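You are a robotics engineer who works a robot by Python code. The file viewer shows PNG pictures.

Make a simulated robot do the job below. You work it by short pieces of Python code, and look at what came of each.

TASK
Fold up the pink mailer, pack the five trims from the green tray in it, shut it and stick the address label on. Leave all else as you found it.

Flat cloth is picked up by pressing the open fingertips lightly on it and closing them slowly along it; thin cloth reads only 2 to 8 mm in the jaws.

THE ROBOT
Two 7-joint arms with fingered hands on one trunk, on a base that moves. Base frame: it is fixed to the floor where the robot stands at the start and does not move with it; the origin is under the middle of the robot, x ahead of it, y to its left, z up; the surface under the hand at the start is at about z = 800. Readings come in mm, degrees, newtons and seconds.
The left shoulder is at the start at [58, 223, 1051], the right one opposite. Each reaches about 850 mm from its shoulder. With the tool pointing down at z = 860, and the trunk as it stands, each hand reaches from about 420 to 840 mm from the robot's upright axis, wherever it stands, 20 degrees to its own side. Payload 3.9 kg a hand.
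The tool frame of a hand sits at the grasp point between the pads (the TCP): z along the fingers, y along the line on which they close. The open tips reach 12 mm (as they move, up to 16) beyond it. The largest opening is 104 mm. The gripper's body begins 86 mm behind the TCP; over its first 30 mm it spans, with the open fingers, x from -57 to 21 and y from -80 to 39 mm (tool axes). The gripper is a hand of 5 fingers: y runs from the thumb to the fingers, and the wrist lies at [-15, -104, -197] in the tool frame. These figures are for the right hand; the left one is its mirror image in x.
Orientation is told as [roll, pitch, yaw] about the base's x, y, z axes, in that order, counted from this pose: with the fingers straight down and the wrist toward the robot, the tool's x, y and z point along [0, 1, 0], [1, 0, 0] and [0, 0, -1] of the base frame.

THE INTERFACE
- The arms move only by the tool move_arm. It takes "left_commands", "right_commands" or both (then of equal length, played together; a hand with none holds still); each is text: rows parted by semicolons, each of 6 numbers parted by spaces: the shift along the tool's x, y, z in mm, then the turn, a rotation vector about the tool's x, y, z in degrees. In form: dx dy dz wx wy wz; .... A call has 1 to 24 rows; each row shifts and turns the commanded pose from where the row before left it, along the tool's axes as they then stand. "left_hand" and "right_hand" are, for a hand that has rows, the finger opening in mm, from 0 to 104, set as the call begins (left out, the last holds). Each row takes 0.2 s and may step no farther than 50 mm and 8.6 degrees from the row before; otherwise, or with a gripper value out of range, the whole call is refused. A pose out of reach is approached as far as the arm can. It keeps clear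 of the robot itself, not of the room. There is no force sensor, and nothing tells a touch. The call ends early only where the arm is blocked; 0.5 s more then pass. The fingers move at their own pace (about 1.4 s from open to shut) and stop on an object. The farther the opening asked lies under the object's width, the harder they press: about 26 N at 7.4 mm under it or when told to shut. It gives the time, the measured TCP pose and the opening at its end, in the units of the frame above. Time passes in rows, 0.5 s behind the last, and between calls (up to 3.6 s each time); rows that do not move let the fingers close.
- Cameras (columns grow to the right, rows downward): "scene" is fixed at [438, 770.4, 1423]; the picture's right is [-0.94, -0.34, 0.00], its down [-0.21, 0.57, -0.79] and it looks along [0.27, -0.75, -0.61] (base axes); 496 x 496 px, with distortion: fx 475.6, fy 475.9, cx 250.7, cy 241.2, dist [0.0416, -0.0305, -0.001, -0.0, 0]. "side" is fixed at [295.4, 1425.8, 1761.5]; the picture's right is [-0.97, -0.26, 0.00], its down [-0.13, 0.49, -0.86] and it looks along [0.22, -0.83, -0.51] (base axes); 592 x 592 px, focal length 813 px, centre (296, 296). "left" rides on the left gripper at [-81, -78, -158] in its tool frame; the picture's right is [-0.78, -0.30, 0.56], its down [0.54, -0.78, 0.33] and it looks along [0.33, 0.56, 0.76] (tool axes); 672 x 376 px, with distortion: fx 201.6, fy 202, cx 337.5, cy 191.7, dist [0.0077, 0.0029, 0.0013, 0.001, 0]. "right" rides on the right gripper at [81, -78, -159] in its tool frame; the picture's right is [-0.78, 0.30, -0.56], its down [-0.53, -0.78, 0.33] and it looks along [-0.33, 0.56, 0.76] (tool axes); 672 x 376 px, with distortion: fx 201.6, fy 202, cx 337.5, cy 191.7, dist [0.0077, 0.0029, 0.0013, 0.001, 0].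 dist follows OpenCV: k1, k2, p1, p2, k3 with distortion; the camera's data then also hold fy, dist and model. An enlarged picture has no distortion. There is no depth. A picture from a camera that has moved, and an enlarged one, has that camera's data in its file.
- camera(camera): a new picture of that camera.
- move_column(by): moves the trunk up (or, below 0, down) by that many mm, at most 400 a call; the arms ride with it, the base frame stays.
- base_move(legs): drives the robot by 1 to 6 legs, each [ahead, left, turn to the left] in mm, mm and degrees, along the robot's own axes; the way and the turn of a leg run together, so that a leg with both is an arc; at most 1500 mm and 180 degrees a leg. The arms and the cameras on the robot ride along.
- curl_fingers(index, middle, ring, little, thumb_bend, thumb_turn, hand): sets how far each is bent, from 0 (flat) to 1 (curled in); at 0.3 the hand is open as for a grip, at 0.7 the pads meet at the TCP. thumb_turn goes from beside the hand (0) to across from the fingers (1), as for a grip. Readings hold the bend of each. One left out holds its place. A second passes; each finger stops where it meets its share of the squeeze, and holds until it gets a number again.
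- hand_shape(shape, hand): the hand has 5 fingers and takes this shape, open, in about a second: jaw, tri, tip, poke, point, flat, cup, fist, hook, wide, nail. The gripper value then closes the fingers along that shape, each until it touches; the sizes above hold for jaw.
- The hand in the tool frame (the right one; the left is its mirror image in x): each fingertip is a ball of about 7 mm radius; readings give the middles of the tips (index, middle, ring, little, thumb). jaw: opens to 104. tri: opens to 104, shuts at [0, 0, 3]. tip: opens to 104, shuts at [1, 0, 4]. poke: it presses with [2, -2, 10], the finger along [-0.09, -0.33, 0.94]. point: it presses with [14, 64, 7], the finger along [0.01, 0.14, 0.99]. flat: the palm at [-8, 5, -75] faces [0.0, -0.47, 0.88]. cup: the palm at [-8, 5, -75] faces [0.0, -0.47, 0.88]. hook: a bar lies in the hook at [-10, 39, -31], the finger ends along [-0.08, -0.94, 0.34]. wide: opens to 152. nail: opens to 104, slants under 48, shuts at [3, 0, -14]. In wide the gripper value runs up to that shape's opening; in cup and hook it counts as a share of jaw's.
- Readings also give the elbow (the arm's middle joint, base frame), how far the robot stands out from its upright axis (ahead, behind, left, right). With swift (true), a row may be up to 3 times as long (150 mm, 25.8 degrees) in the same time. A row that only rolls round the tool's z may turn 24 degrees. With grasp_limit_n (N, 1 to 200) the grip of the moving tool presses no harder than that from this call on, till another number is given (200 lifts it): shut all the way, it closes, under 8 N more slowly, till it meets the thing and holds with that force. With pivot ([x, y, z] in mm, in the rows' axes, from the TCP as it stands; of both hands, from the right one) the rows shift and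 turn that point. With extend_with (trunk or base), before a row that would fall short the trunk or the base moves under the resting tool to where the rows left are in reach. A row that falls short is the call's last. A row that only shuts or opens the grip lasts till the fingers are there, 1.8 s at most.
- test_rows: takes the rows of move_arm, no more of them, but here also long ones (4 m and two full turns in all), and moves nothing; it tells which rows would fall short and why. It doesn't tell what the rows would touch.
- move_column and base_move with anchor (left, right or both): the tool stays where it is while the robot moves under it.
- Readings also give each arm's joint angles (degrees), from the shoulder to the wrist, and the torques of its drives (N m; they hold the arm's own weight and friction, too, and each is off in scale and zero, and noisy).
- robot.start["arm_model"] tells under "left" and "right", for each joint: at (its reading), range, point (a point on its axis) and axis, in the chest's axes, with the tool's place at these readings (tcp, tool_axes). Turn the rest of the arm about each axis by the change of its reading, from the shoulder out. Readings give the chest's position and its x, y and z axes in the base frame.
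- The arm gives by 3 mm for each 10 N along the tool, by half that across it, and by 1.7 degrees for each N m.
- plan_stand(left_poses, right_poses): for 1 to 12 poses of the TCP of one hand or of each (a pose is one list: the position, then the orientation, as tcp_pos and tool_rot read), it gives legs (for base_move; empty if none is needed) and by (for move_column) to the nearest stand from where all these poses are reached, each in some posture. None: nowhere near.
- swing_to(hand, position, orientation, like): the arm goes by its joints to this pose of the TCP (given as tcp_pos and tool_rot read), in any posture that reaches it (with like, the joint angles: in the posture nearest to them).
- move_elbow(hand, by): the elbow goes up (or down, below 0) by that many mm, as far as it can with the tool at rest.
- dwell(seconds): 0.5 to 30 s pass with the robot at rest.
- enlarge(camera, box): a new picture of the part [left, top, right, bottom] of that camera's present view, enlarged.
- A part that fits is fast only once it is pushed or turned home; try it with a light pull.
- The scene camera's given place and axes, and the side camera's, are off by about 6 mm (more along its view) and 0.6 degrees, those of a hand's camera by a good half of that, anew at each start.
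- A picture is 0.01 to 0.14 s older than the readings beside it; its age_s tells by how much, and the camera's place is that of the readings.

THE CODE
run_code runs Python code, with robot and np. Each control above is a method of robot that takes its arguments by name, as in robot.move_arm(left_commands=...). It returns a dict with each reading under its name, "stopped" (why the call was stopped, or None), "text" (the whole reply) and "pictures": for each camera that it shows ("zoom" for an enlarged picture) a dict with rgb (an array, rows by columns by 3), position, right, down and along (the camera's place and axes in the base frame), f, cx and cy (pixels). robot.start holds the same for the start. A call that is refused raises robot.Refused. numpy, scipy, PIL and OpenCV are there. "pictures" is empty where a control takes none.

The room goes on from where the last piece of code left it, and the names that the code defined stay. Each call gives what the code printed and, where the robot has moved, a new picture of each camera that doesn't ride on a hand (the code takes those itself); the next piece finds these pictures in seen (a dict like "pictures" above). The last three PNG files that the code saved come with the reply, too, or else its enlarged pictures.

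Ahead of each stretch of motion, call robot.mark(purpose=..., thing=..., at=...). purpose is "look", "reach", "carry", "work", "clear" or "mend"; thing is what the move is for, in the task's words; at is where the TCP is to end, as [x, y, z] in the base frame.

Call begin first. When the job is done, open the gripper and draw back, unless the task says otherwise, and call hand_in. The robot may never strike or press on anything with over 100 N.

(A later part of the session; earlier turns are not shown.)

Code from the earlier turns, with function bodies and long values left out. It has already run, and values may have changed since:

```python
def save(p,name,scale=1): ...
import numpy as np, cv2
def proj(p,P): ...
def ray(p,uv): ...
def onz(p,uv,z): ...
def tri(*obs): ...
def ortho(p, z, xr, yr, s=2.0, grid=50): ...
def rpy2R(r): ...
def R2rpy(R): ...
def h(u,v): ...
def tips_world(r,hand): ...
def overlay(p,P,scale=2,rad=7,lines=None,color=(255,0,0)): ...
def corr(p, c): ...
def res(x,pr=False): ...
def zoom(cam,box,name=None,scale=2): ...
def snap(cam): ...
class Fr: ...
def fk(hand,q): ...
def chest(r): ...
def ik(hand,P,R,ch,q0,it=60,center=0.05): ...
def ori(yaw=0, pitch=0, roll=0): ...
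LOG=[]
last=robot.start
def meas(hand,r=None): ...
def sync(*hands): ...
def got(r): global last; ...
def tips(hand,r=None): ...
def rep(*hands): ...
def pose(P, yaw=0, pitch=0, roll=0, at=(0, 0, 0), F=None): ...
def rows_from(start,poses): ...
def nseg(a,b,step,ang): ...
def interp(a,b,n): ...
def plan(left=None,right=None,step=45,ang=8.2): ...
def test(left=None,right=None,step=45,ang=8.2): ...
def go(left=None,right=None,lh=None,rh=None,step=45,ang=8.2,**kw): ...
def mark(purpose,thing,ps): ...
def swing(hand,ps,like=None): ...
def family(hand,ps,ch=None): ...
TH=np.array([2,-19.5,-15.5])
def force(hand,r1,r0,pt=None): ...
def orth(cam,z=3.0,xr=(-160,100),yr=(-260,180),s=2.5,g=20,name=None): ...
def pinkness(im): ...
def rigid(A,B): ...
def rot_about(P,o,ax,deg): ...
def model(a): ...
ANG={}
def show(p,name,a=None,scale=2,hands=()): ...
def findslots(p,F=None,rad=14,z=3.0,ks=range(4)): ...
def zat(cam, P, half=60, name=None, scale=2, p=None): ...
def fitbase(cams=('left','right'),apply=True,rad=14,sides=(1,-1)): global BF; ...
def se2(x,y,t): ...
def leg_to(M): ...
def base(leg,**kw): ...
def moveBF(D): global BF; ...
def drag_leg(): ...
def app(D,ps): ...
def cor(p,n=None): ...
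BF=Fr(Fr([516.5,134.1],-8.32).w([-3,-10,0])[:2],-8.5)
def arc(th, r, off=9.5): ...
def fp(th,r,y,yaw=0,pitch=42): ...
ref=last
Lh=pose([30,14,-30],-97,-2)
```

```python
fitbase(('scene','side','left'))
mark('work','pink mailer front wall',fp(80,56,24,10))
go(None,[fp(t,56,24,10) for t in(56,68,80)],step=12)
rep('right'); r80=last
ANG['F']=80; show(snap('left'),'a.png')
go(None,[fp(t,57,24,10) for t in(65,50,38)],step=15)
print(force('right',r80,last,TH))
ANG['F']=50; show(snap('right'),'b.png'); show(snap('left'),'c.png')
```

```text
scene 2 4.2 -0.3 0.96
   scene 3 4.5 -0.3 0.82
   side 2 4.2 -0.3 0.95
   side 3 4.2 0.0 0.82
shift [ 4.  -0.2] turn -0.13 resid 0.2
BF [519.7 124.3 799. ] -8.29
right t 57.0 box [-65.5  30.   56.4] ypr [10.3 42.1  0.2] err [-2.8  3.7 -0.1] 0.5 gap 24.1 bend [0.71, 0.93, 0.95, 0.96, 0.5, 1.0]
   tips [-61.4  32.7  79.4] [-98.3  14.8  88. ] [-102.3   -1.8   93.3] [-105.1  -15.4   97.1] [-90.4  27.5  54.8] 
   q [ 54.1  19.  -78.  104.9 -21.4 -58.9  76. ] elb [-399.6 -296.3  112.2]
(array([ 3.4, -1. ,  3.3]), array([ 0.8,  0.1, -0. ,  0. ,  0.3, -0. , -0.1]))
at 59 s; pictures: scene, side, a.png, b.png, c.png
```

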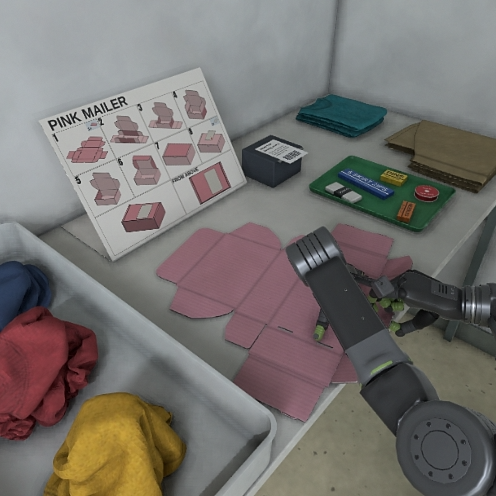

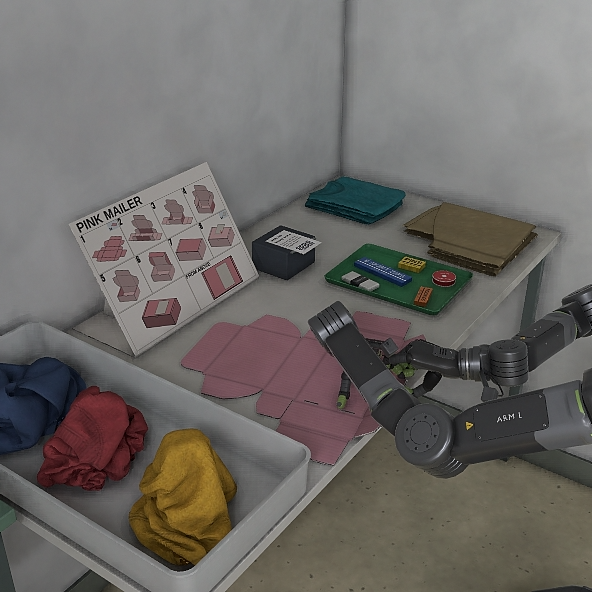

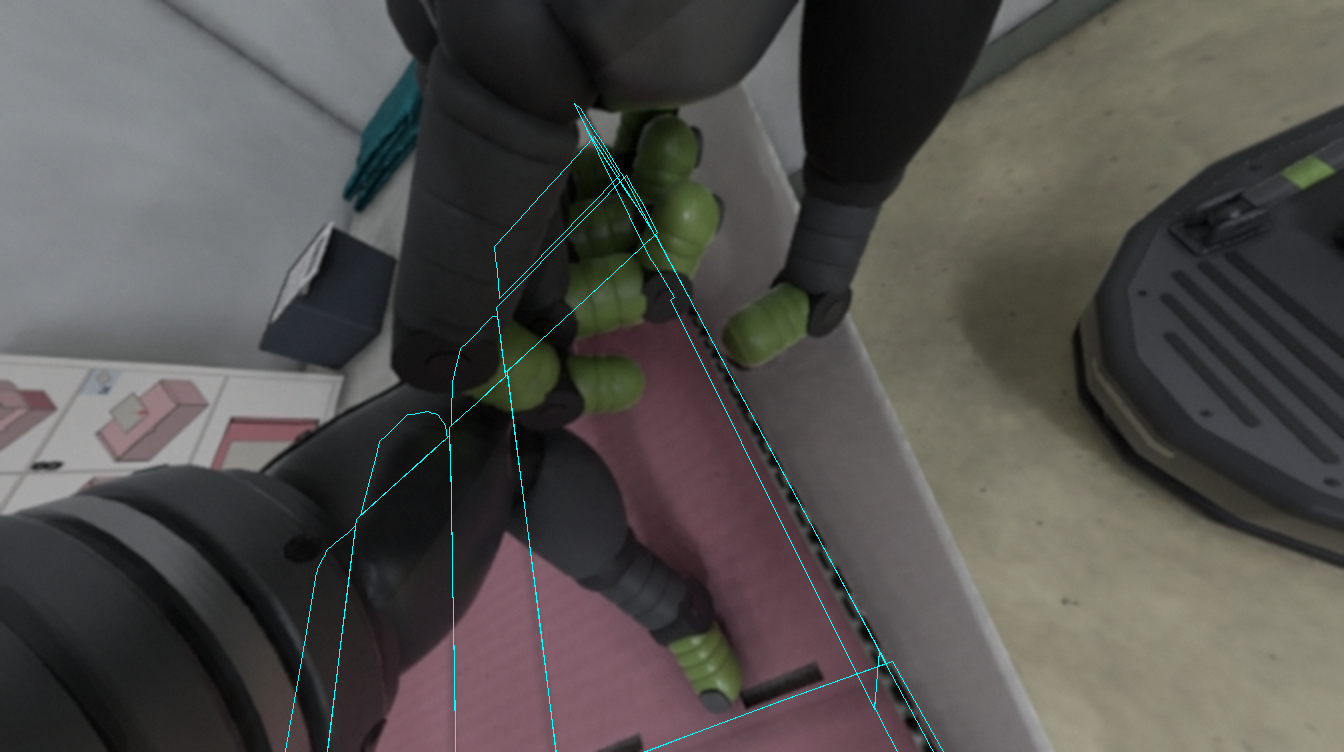

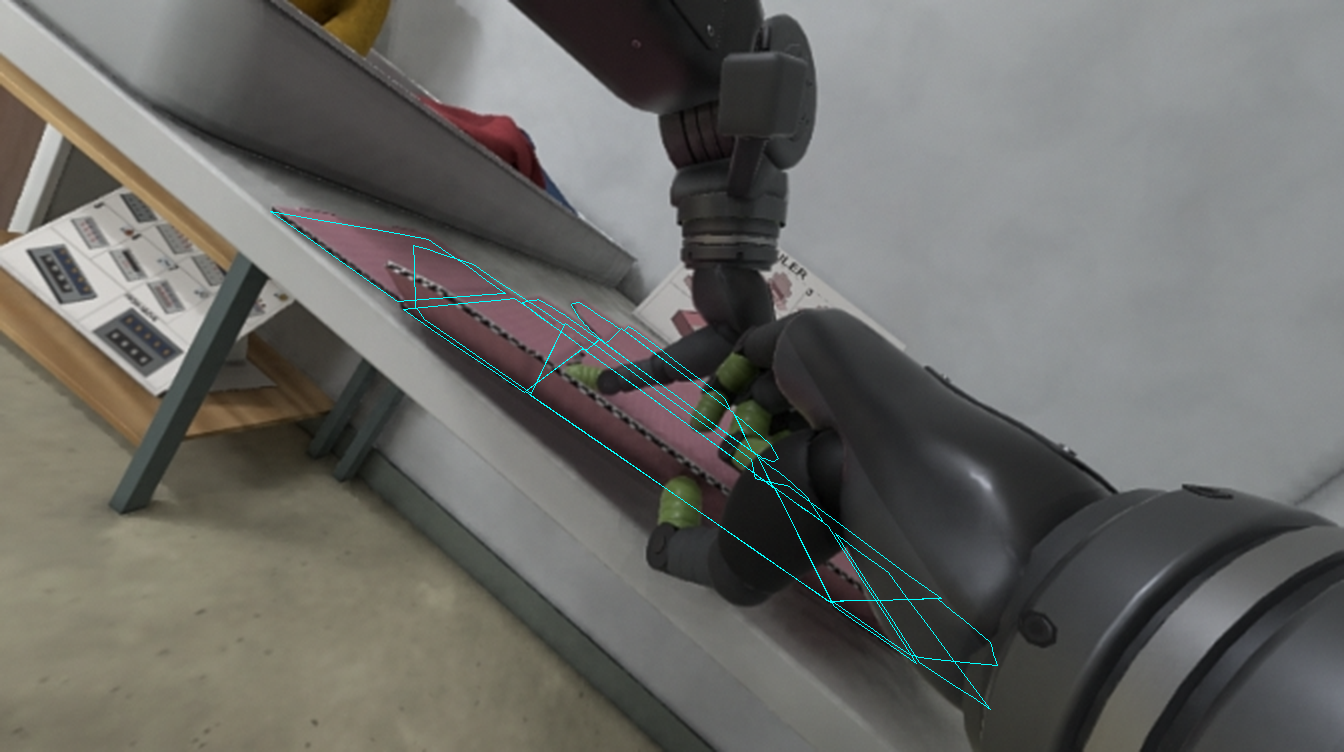

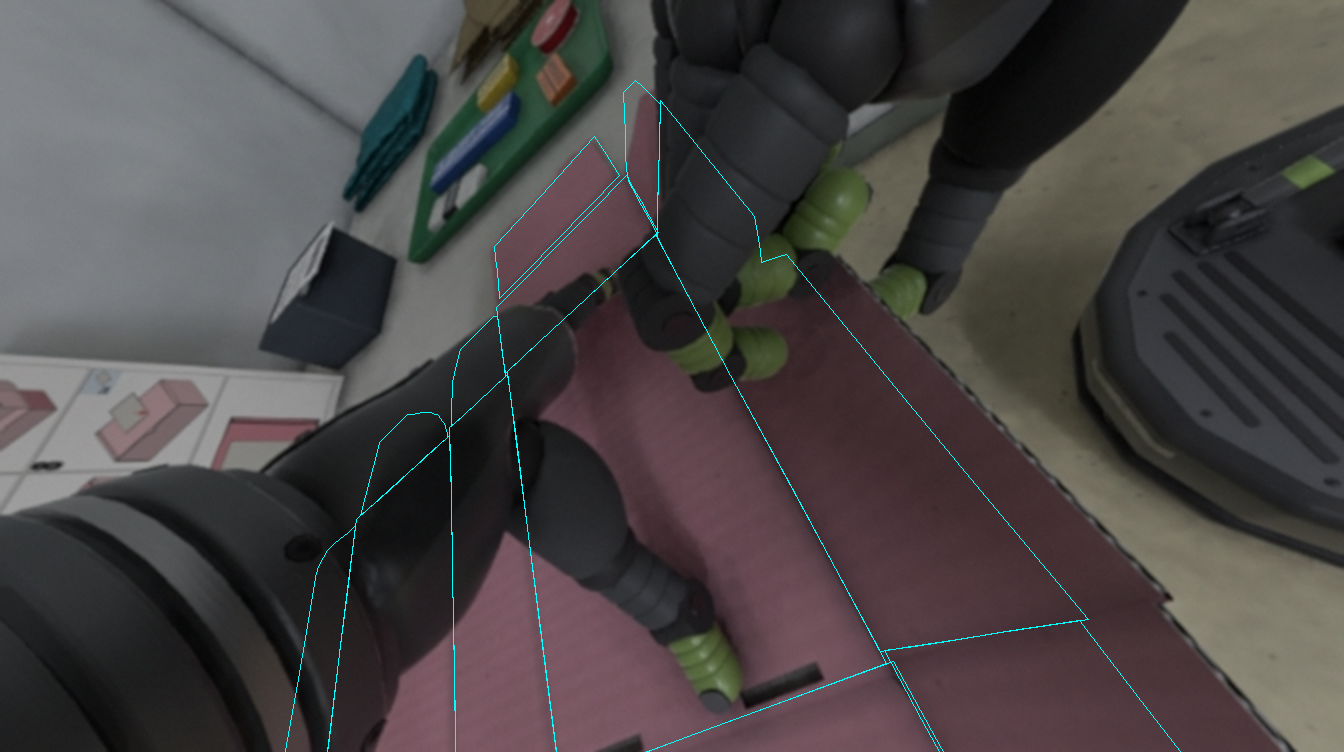

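```python
T=BF.l(tips('right')); print(T[4])
def edge_angle(p,uv,hinge=(-68.5,1.5),r=67.5,sgn=-1):
    # angle of a wall hinged along y from a pixel on its free edge
    q=BF.cam(p); o,d=ray(q,uv); o2=o[[0,2]]-hinge; d2=d[[0,2]]
    a=d2@d2;b=2*o2@d2;c=o2@o2-r*r; disc=b*b-4*a*c
    if disc<0: return None
    return [(round(float(np.degrees(np.arctan2((o2+t*d2)[1],sgn*(o2+t*d2)[0]))),1),round(float(o[1]+t*d[1]))) for t in((-b-disc**.5)/2/a,(-b+disc**.5)/2/a)]
Lp=snap('left'); print(edge_angle(Lp,h(1165,600)),edge_angle(Lp,h(1000,419)))
zat('right',T[4],22,'a.png'); zat('left',T[4],15,'b.png')
```

```text
[-119.7   26.8   28.1]
[(35.5, 106), (-15.5, 115)] [(33.1, 71), (-11.9, 62)]
at 59 s; pictures: a.png, b.png
```

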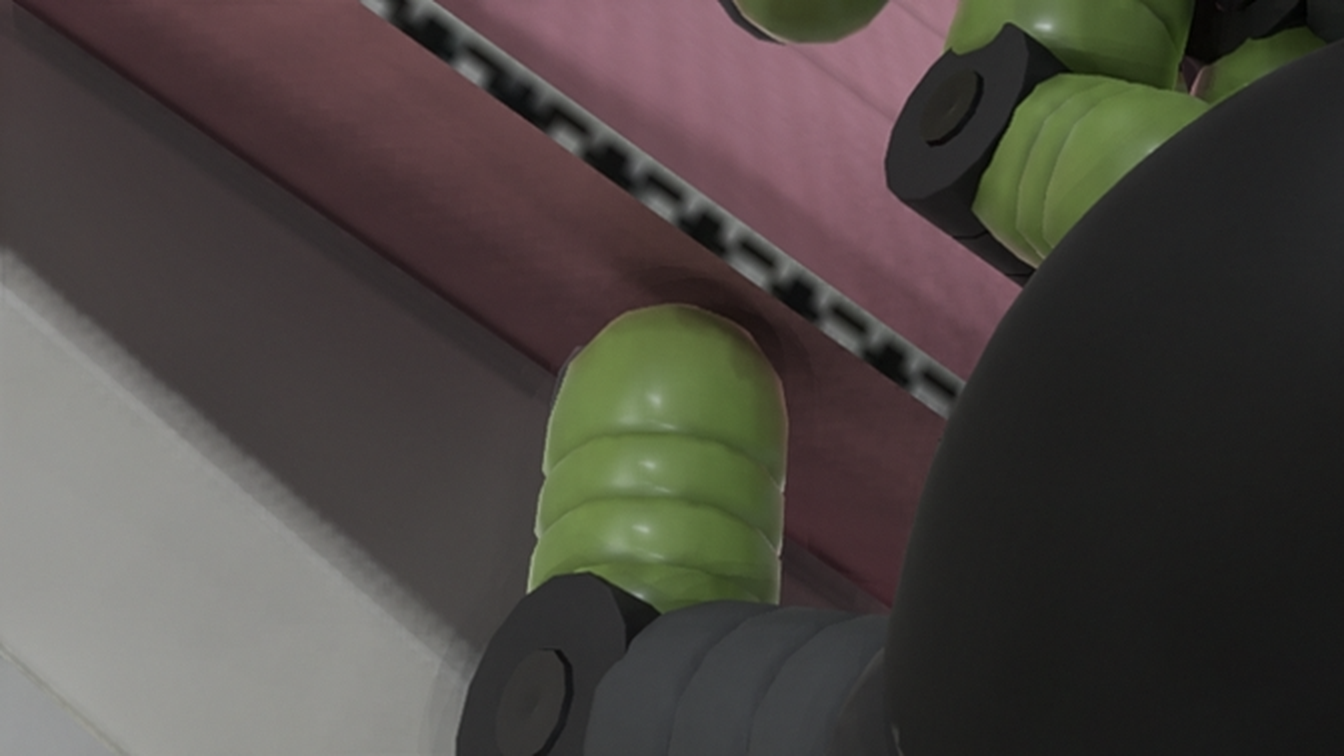

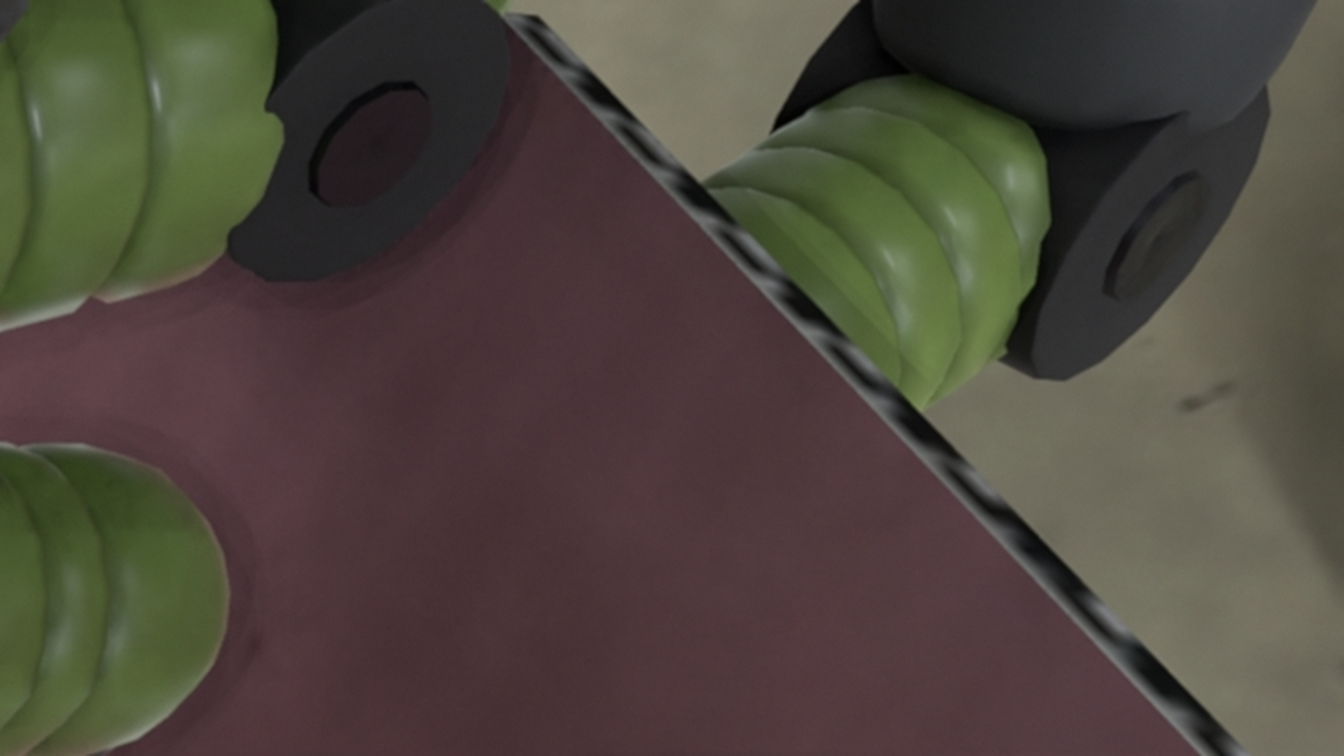

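```python
mark('work','pink mailer front wall',fp(135,56,24,10))
go([pose([-19,12,2],-92,-2),pose([38,14,4],-96,-2),pose([38,14,-24],-96,-2)],[fp(26,58,24,10)],step=[14,30,9])
fitbase(('scene','side','left'))
Lp=snap('left'); ANG['F']=30; show(Lp,'a.png'); show(snap('right'),'b.png'); rep()
```

```text
scene 2 0.2 0.0 0.76
   scene 3 0.5 -0.3 0.96
   scene 1 1.5 -0.7 0.87
   side 3 0.2 0.0 0.95
   left 3 -1.8 1.7 0.97
   left 1 0.5 0.0 0.93
shift [0.4 0.2] turn 0.32 resid 1.6
BF [520.1 124.5 799. ] -7.97
left t 61.6 box [40.  12.5 -9.3] ypr [-96.3  -1.    0.5] err [ 2.3 -1.  14.7] 1.1 gap 167.1 bend [0.0, 0.0, 0.0, 0.0, 0.0, 1.0]
   tips [ 16.6 -82.8  13.8] [ 38.2 -95.8   9.1] [ 60.5 -87.7  13.4] [ 76.7 -71.   27.8] [48.9 97.   8.9] 
   q [ 73.7   5.9 -44.   27.9  76.6 -77.1 -74.7] elb [-214.9  231.9  209.4]
right t 61.6 box [-102.3   30.2   19.2] ypr [10.  42.   0.1] err [-2.1  3.6 -0.7] 0.4 gap 23.8 bend [0.71, 0.93, 0.95, 0.96, 0.5, 1.0]
   tips [-98.1  33.   42.2] [-135.1   15.4   50.9] [-139.2   -1.2   56.2] [-142.1  -14.8   60.1] [-127.1   27.9   17.7] 
   q [ 48.1  21.  -80.5 107.3 -29.3 -59.8  79.2] elb [-431.1 -301.1   90.6]
at 62 s; pictures: scene, side, a.png, b.png
```

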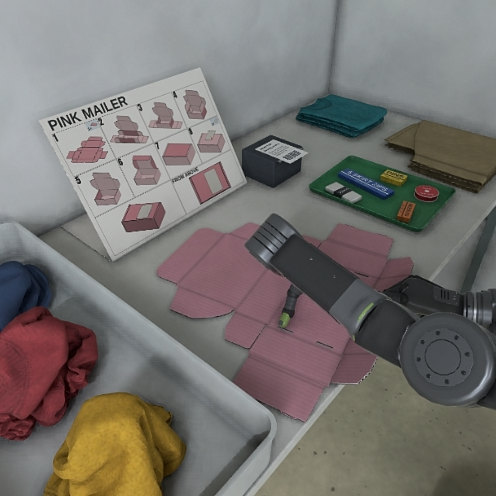

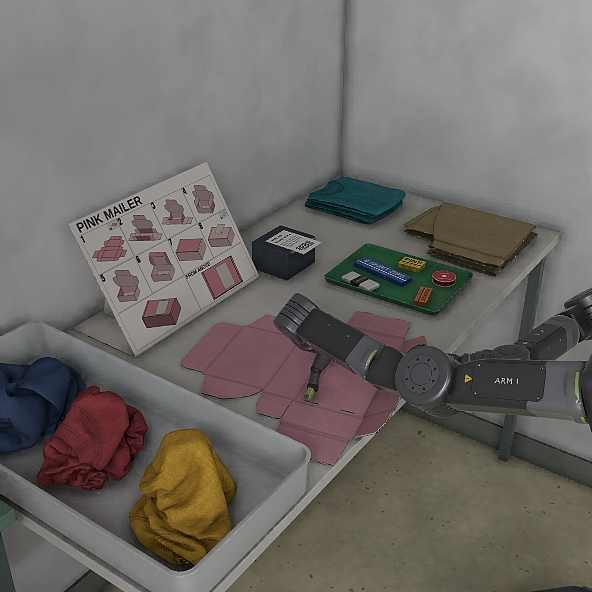

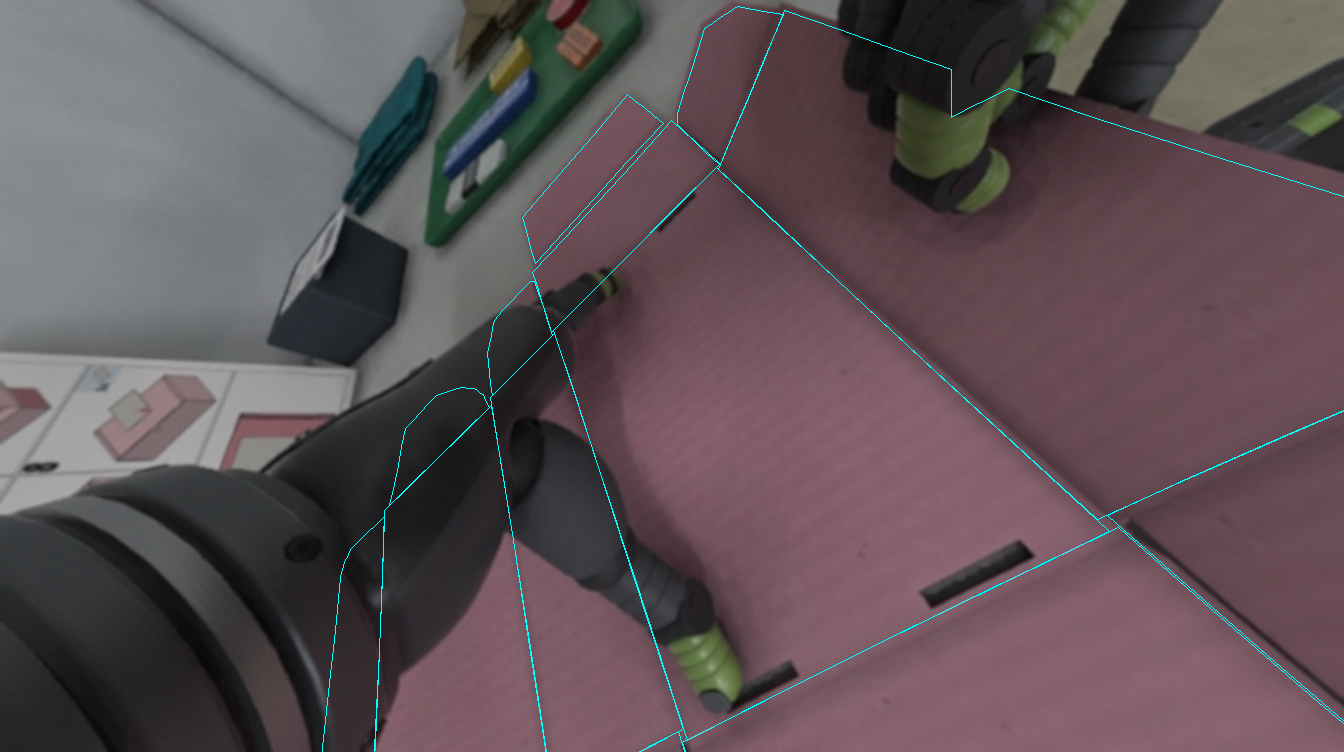

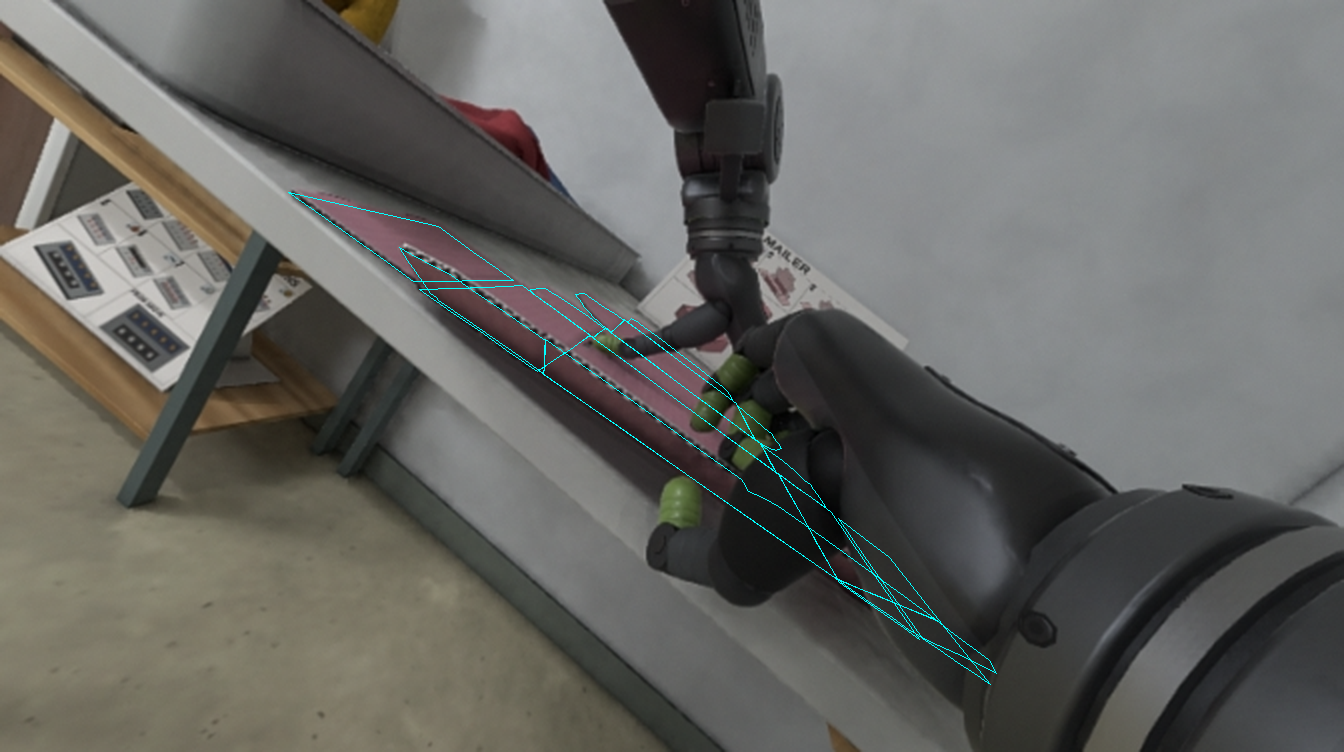

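```python
sync('right')
go(None,[fp(t,56,24,10) for t in(40,55,70,85,100,115,128,140)],step=16)
rep(); r140=last
ANG['F']=140; show(snap('left'),'a.png'); show(snap('right'),'b.png')
```

```text
left t 63.9 box [40.1 12.3 -9.1] ypr [-96.2  -1.    0.6] err [ 2.3 -1.2 14.9] 1.2 gap 167.0 bend [0.0, 0.0, 0.0, 0.0, 0.0, 1.0]
   tips [ 16.7 -83.   14. ] [ 39.5 -94.3   9.5] [ 60.7 -87.8  13.6] [ 76.8 -71.1  28.1] [48.7 96.8  9.1] 
   q [ 73.7   5.9 -44.   27.8  76.6 -77.  -74.7] elb [-214.8  231.8  212.1]
right t 63.9 box [-6.  23.9 50.2] ypr [10.1 42.   0.1] err [ 0.9 -2.4  3.9] 0.2 gap 23.9 bend [0.71, 0.93, 0.95, 0.96, 0.5, 1.0]
   tips [-1.8 26.7 73.2] [-38.7   9.   81.9] [-42.8  -7.6  87.2] [-45.7 -21.2  91.1] [-31.2  21.8  49.7] 
   q [ 57.6  15.1 -76.7  91.3 -19.4 -49.8  77.5] elb [-383.8 -275.1  125.5]
at 64 s; pictures: scene, side, a.png, b.png
```

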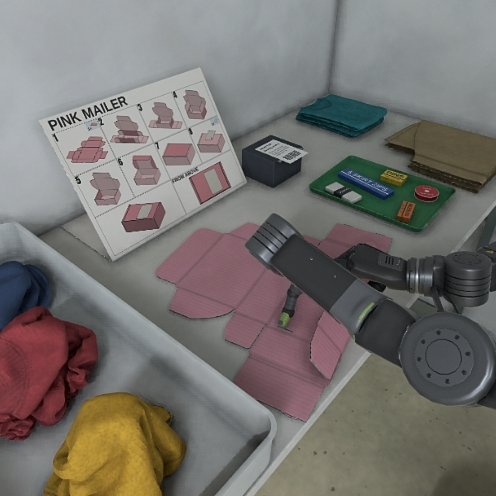

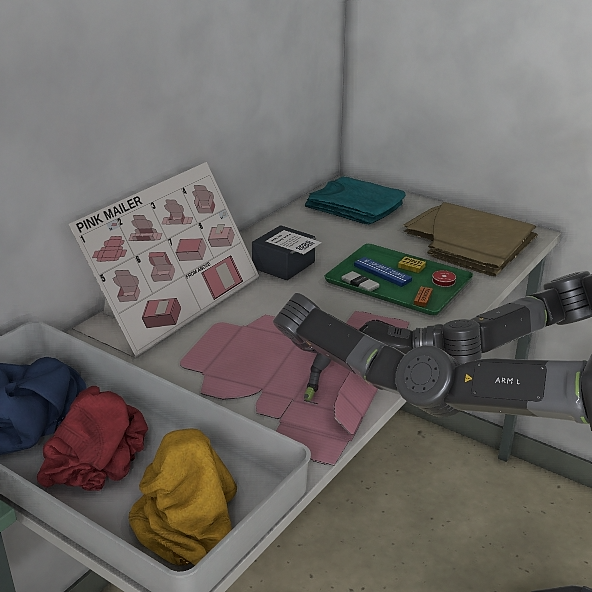

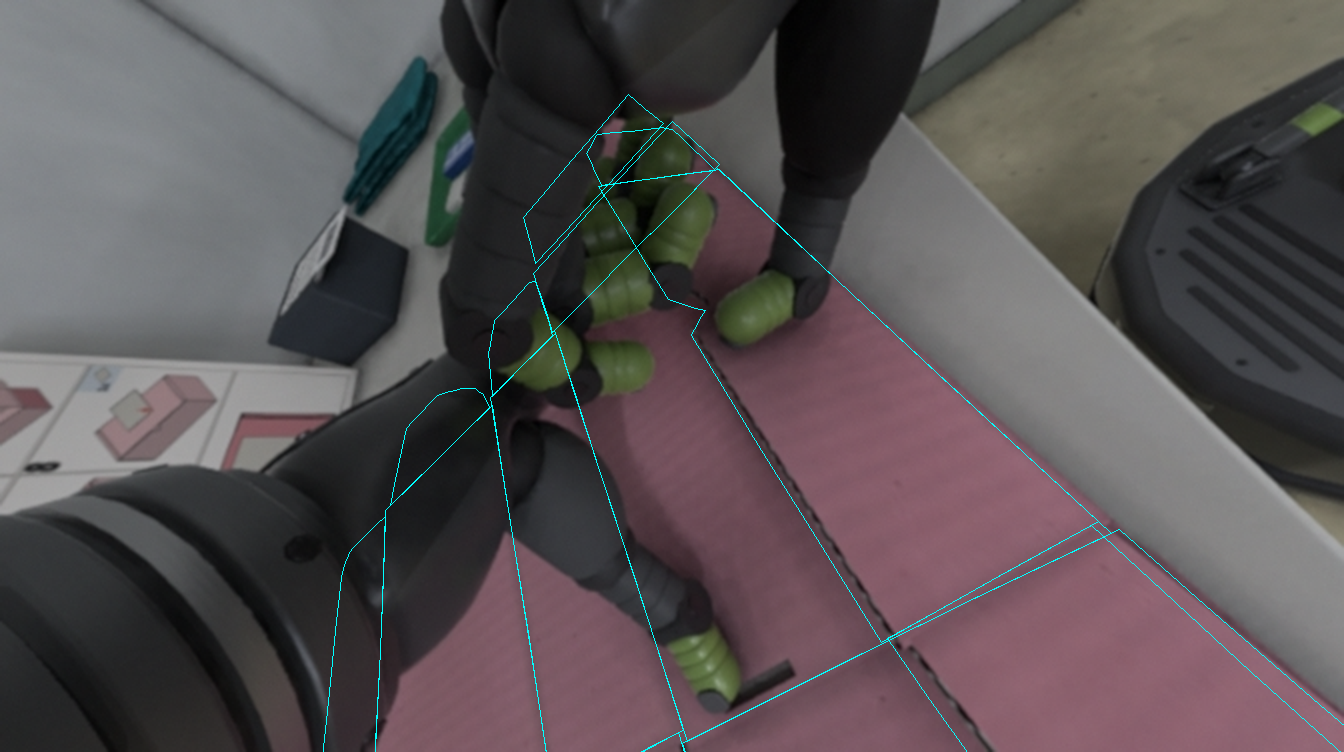

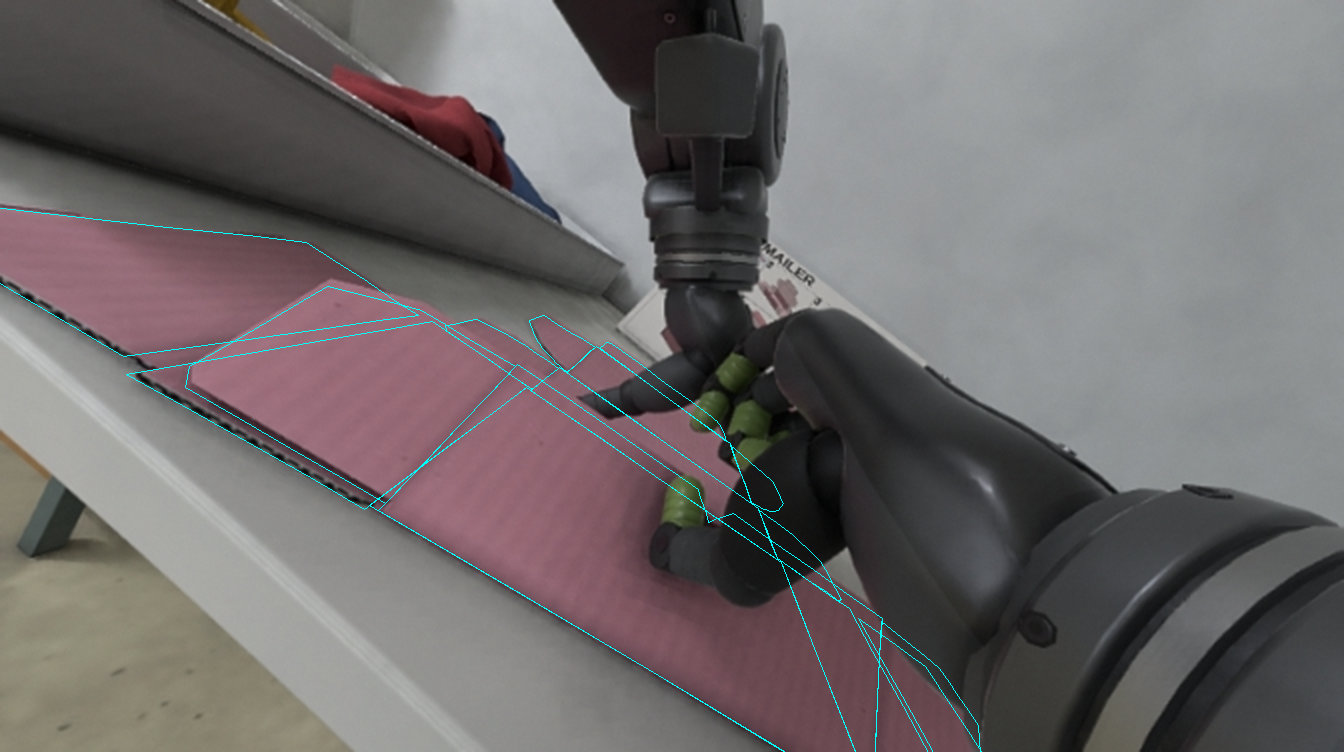

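```python
go(None,[fp(t,57,24,10) for t in(120,100,85,72)],step=20)
rep('right'); print(force('right',r140,last,TH))
ANG['F']=80; show(snap('left'),'a.png'); show(snap('right'),'b.png')
```

```text
right t 65.5 box [-68.   24.3  52.6] ypr [10.1 42.  -0. ] err [ 2.3 -2.  -1.7] 0.1 gap 24.9 bend [0.71, 0.93, 0.95, 0.96, 0.5, 1.0]
   tips [-63.9  27.1  75.6] [-100.8    9.5   84.3] [-104.9   -7.1   89.6] [-107.8  -20.7   93.5] [-93.8  22.2  50.1] 
   q [ 53.4  19.9 -77.9 105.7 -21.8 -58.9  75.9] elb [-409.1 -298.1  110. ]
(array([ 2.4, -0.9, -0. ]), array([ 1.3,  0.4, -0.3,  0. ,  0.3,  0. ,  0. ]))
at 65 s; pictures: scene, side, a.png, b.png
```

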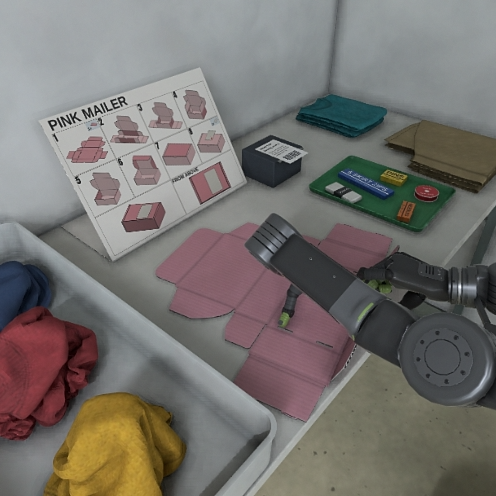

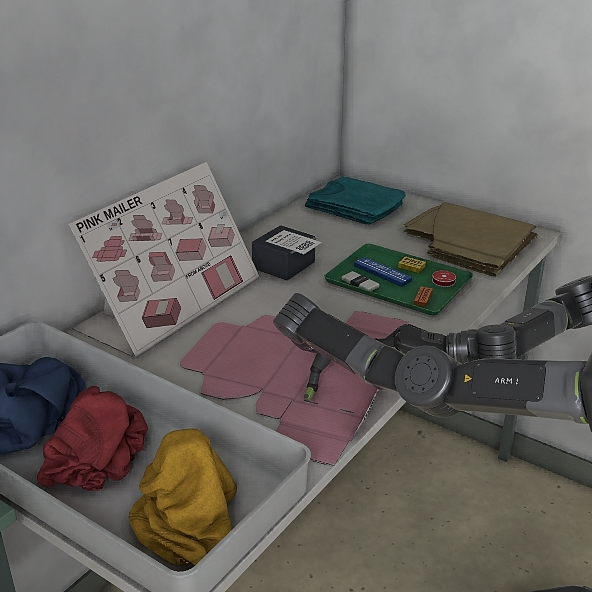

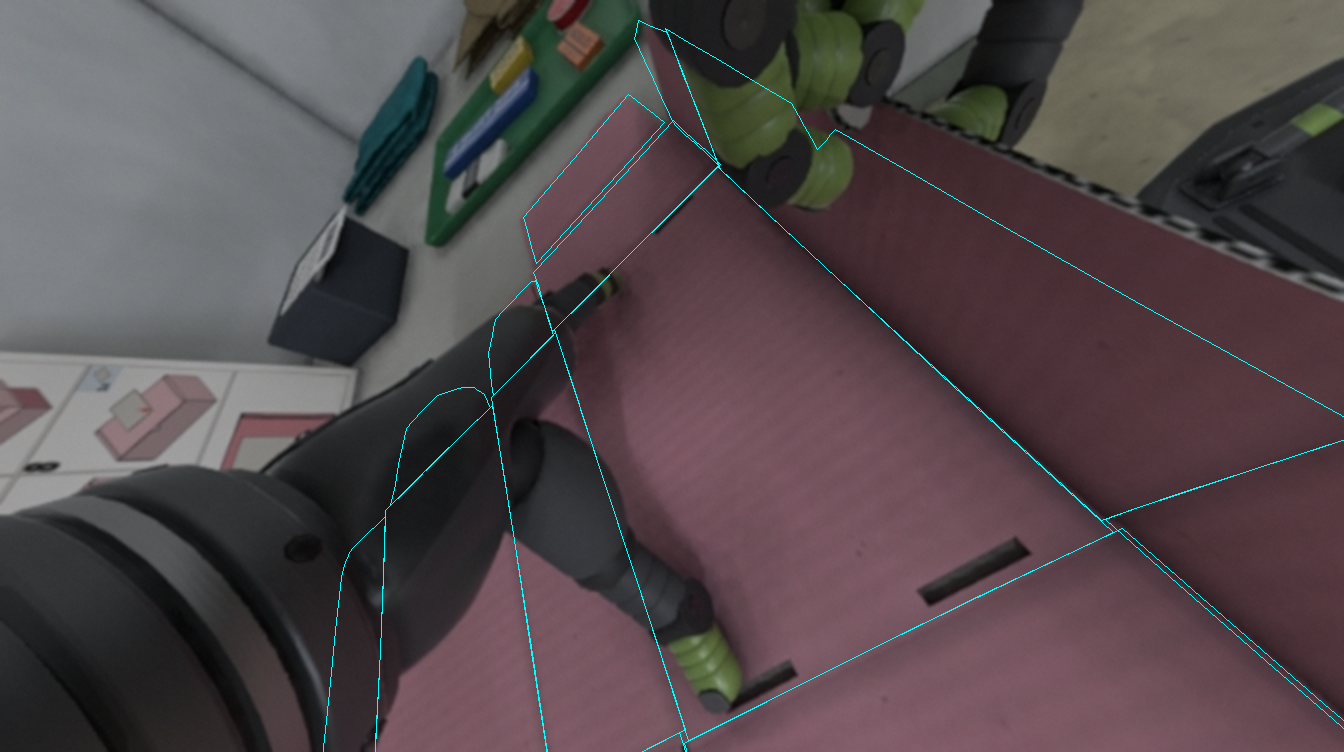

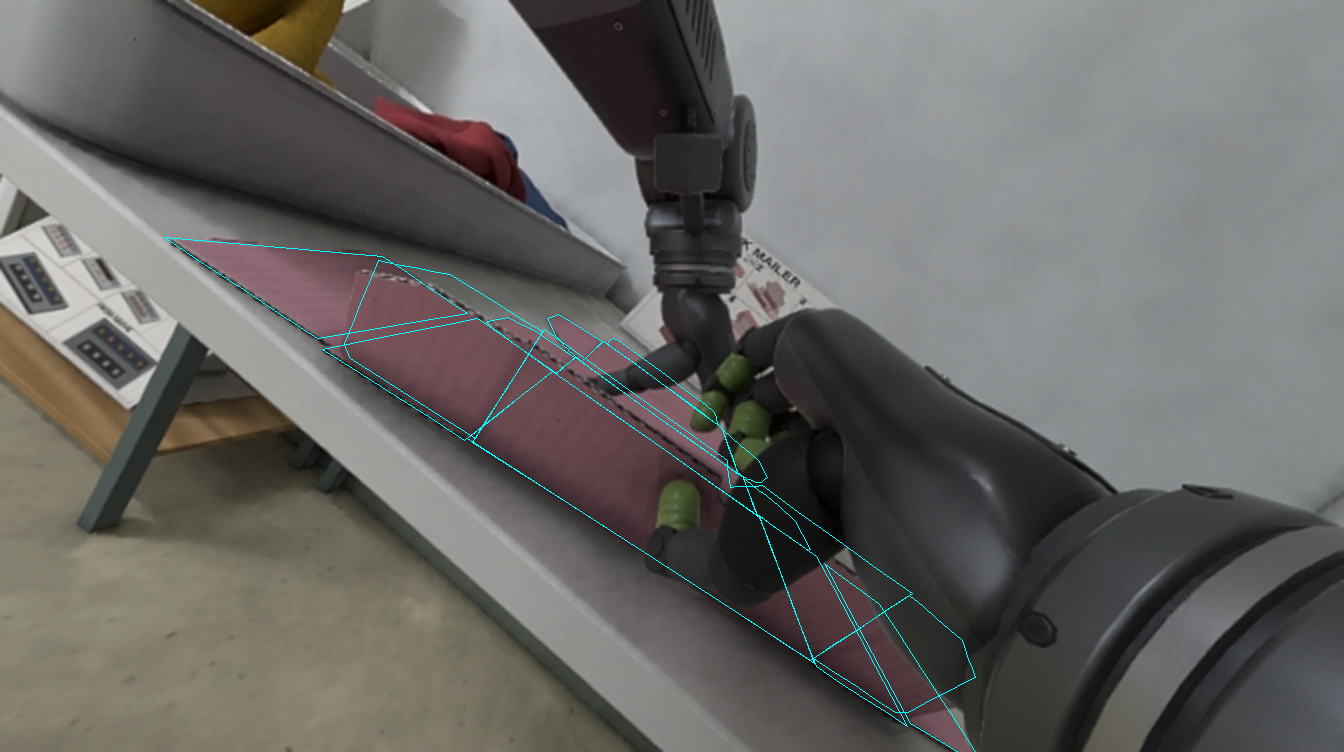

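```python
def eangle(p,uvs,**k):
    for uv in uvs: print(edge_angle(p,h(*uv),**k))
eangle(snap('left'),[(1100,192),(1300,277)])
go(None,[fp(t,57,24,10) for t in(58,46)],step=15)
rep('right')
Lp=snap('left'); ANG['F']=55; show(Lp,'a.png'); show(snap('right'),'b.png')
```

```text
[(67.9, 62), (-2.3, 34)]
[(67.8, 87), (-2.2, 79)]
right t 66.2 box [-90.4  25.2  39.3] ypr [10.  42.1 -0. ] err [-0.3 -1.2  1.9] 0.1 gap 24.5 bend [0.71, 0.93, 0.95, 0.96, 0.5, 1.0]
   tips [-86.2  27.9  62.3] [-123.2   10.3   70.9] [-127.4   -6.2   76.3] [-130.3  -19.8   80.1] [-114.8   24.2   37.9] 
   q [ 50.2  21.1 -78.6 108.  -25.5 -59.8  76.7] elb [-422.9 -303.7   98.4]
at 66 s; pictures: scene, side, a.png, b.png
```

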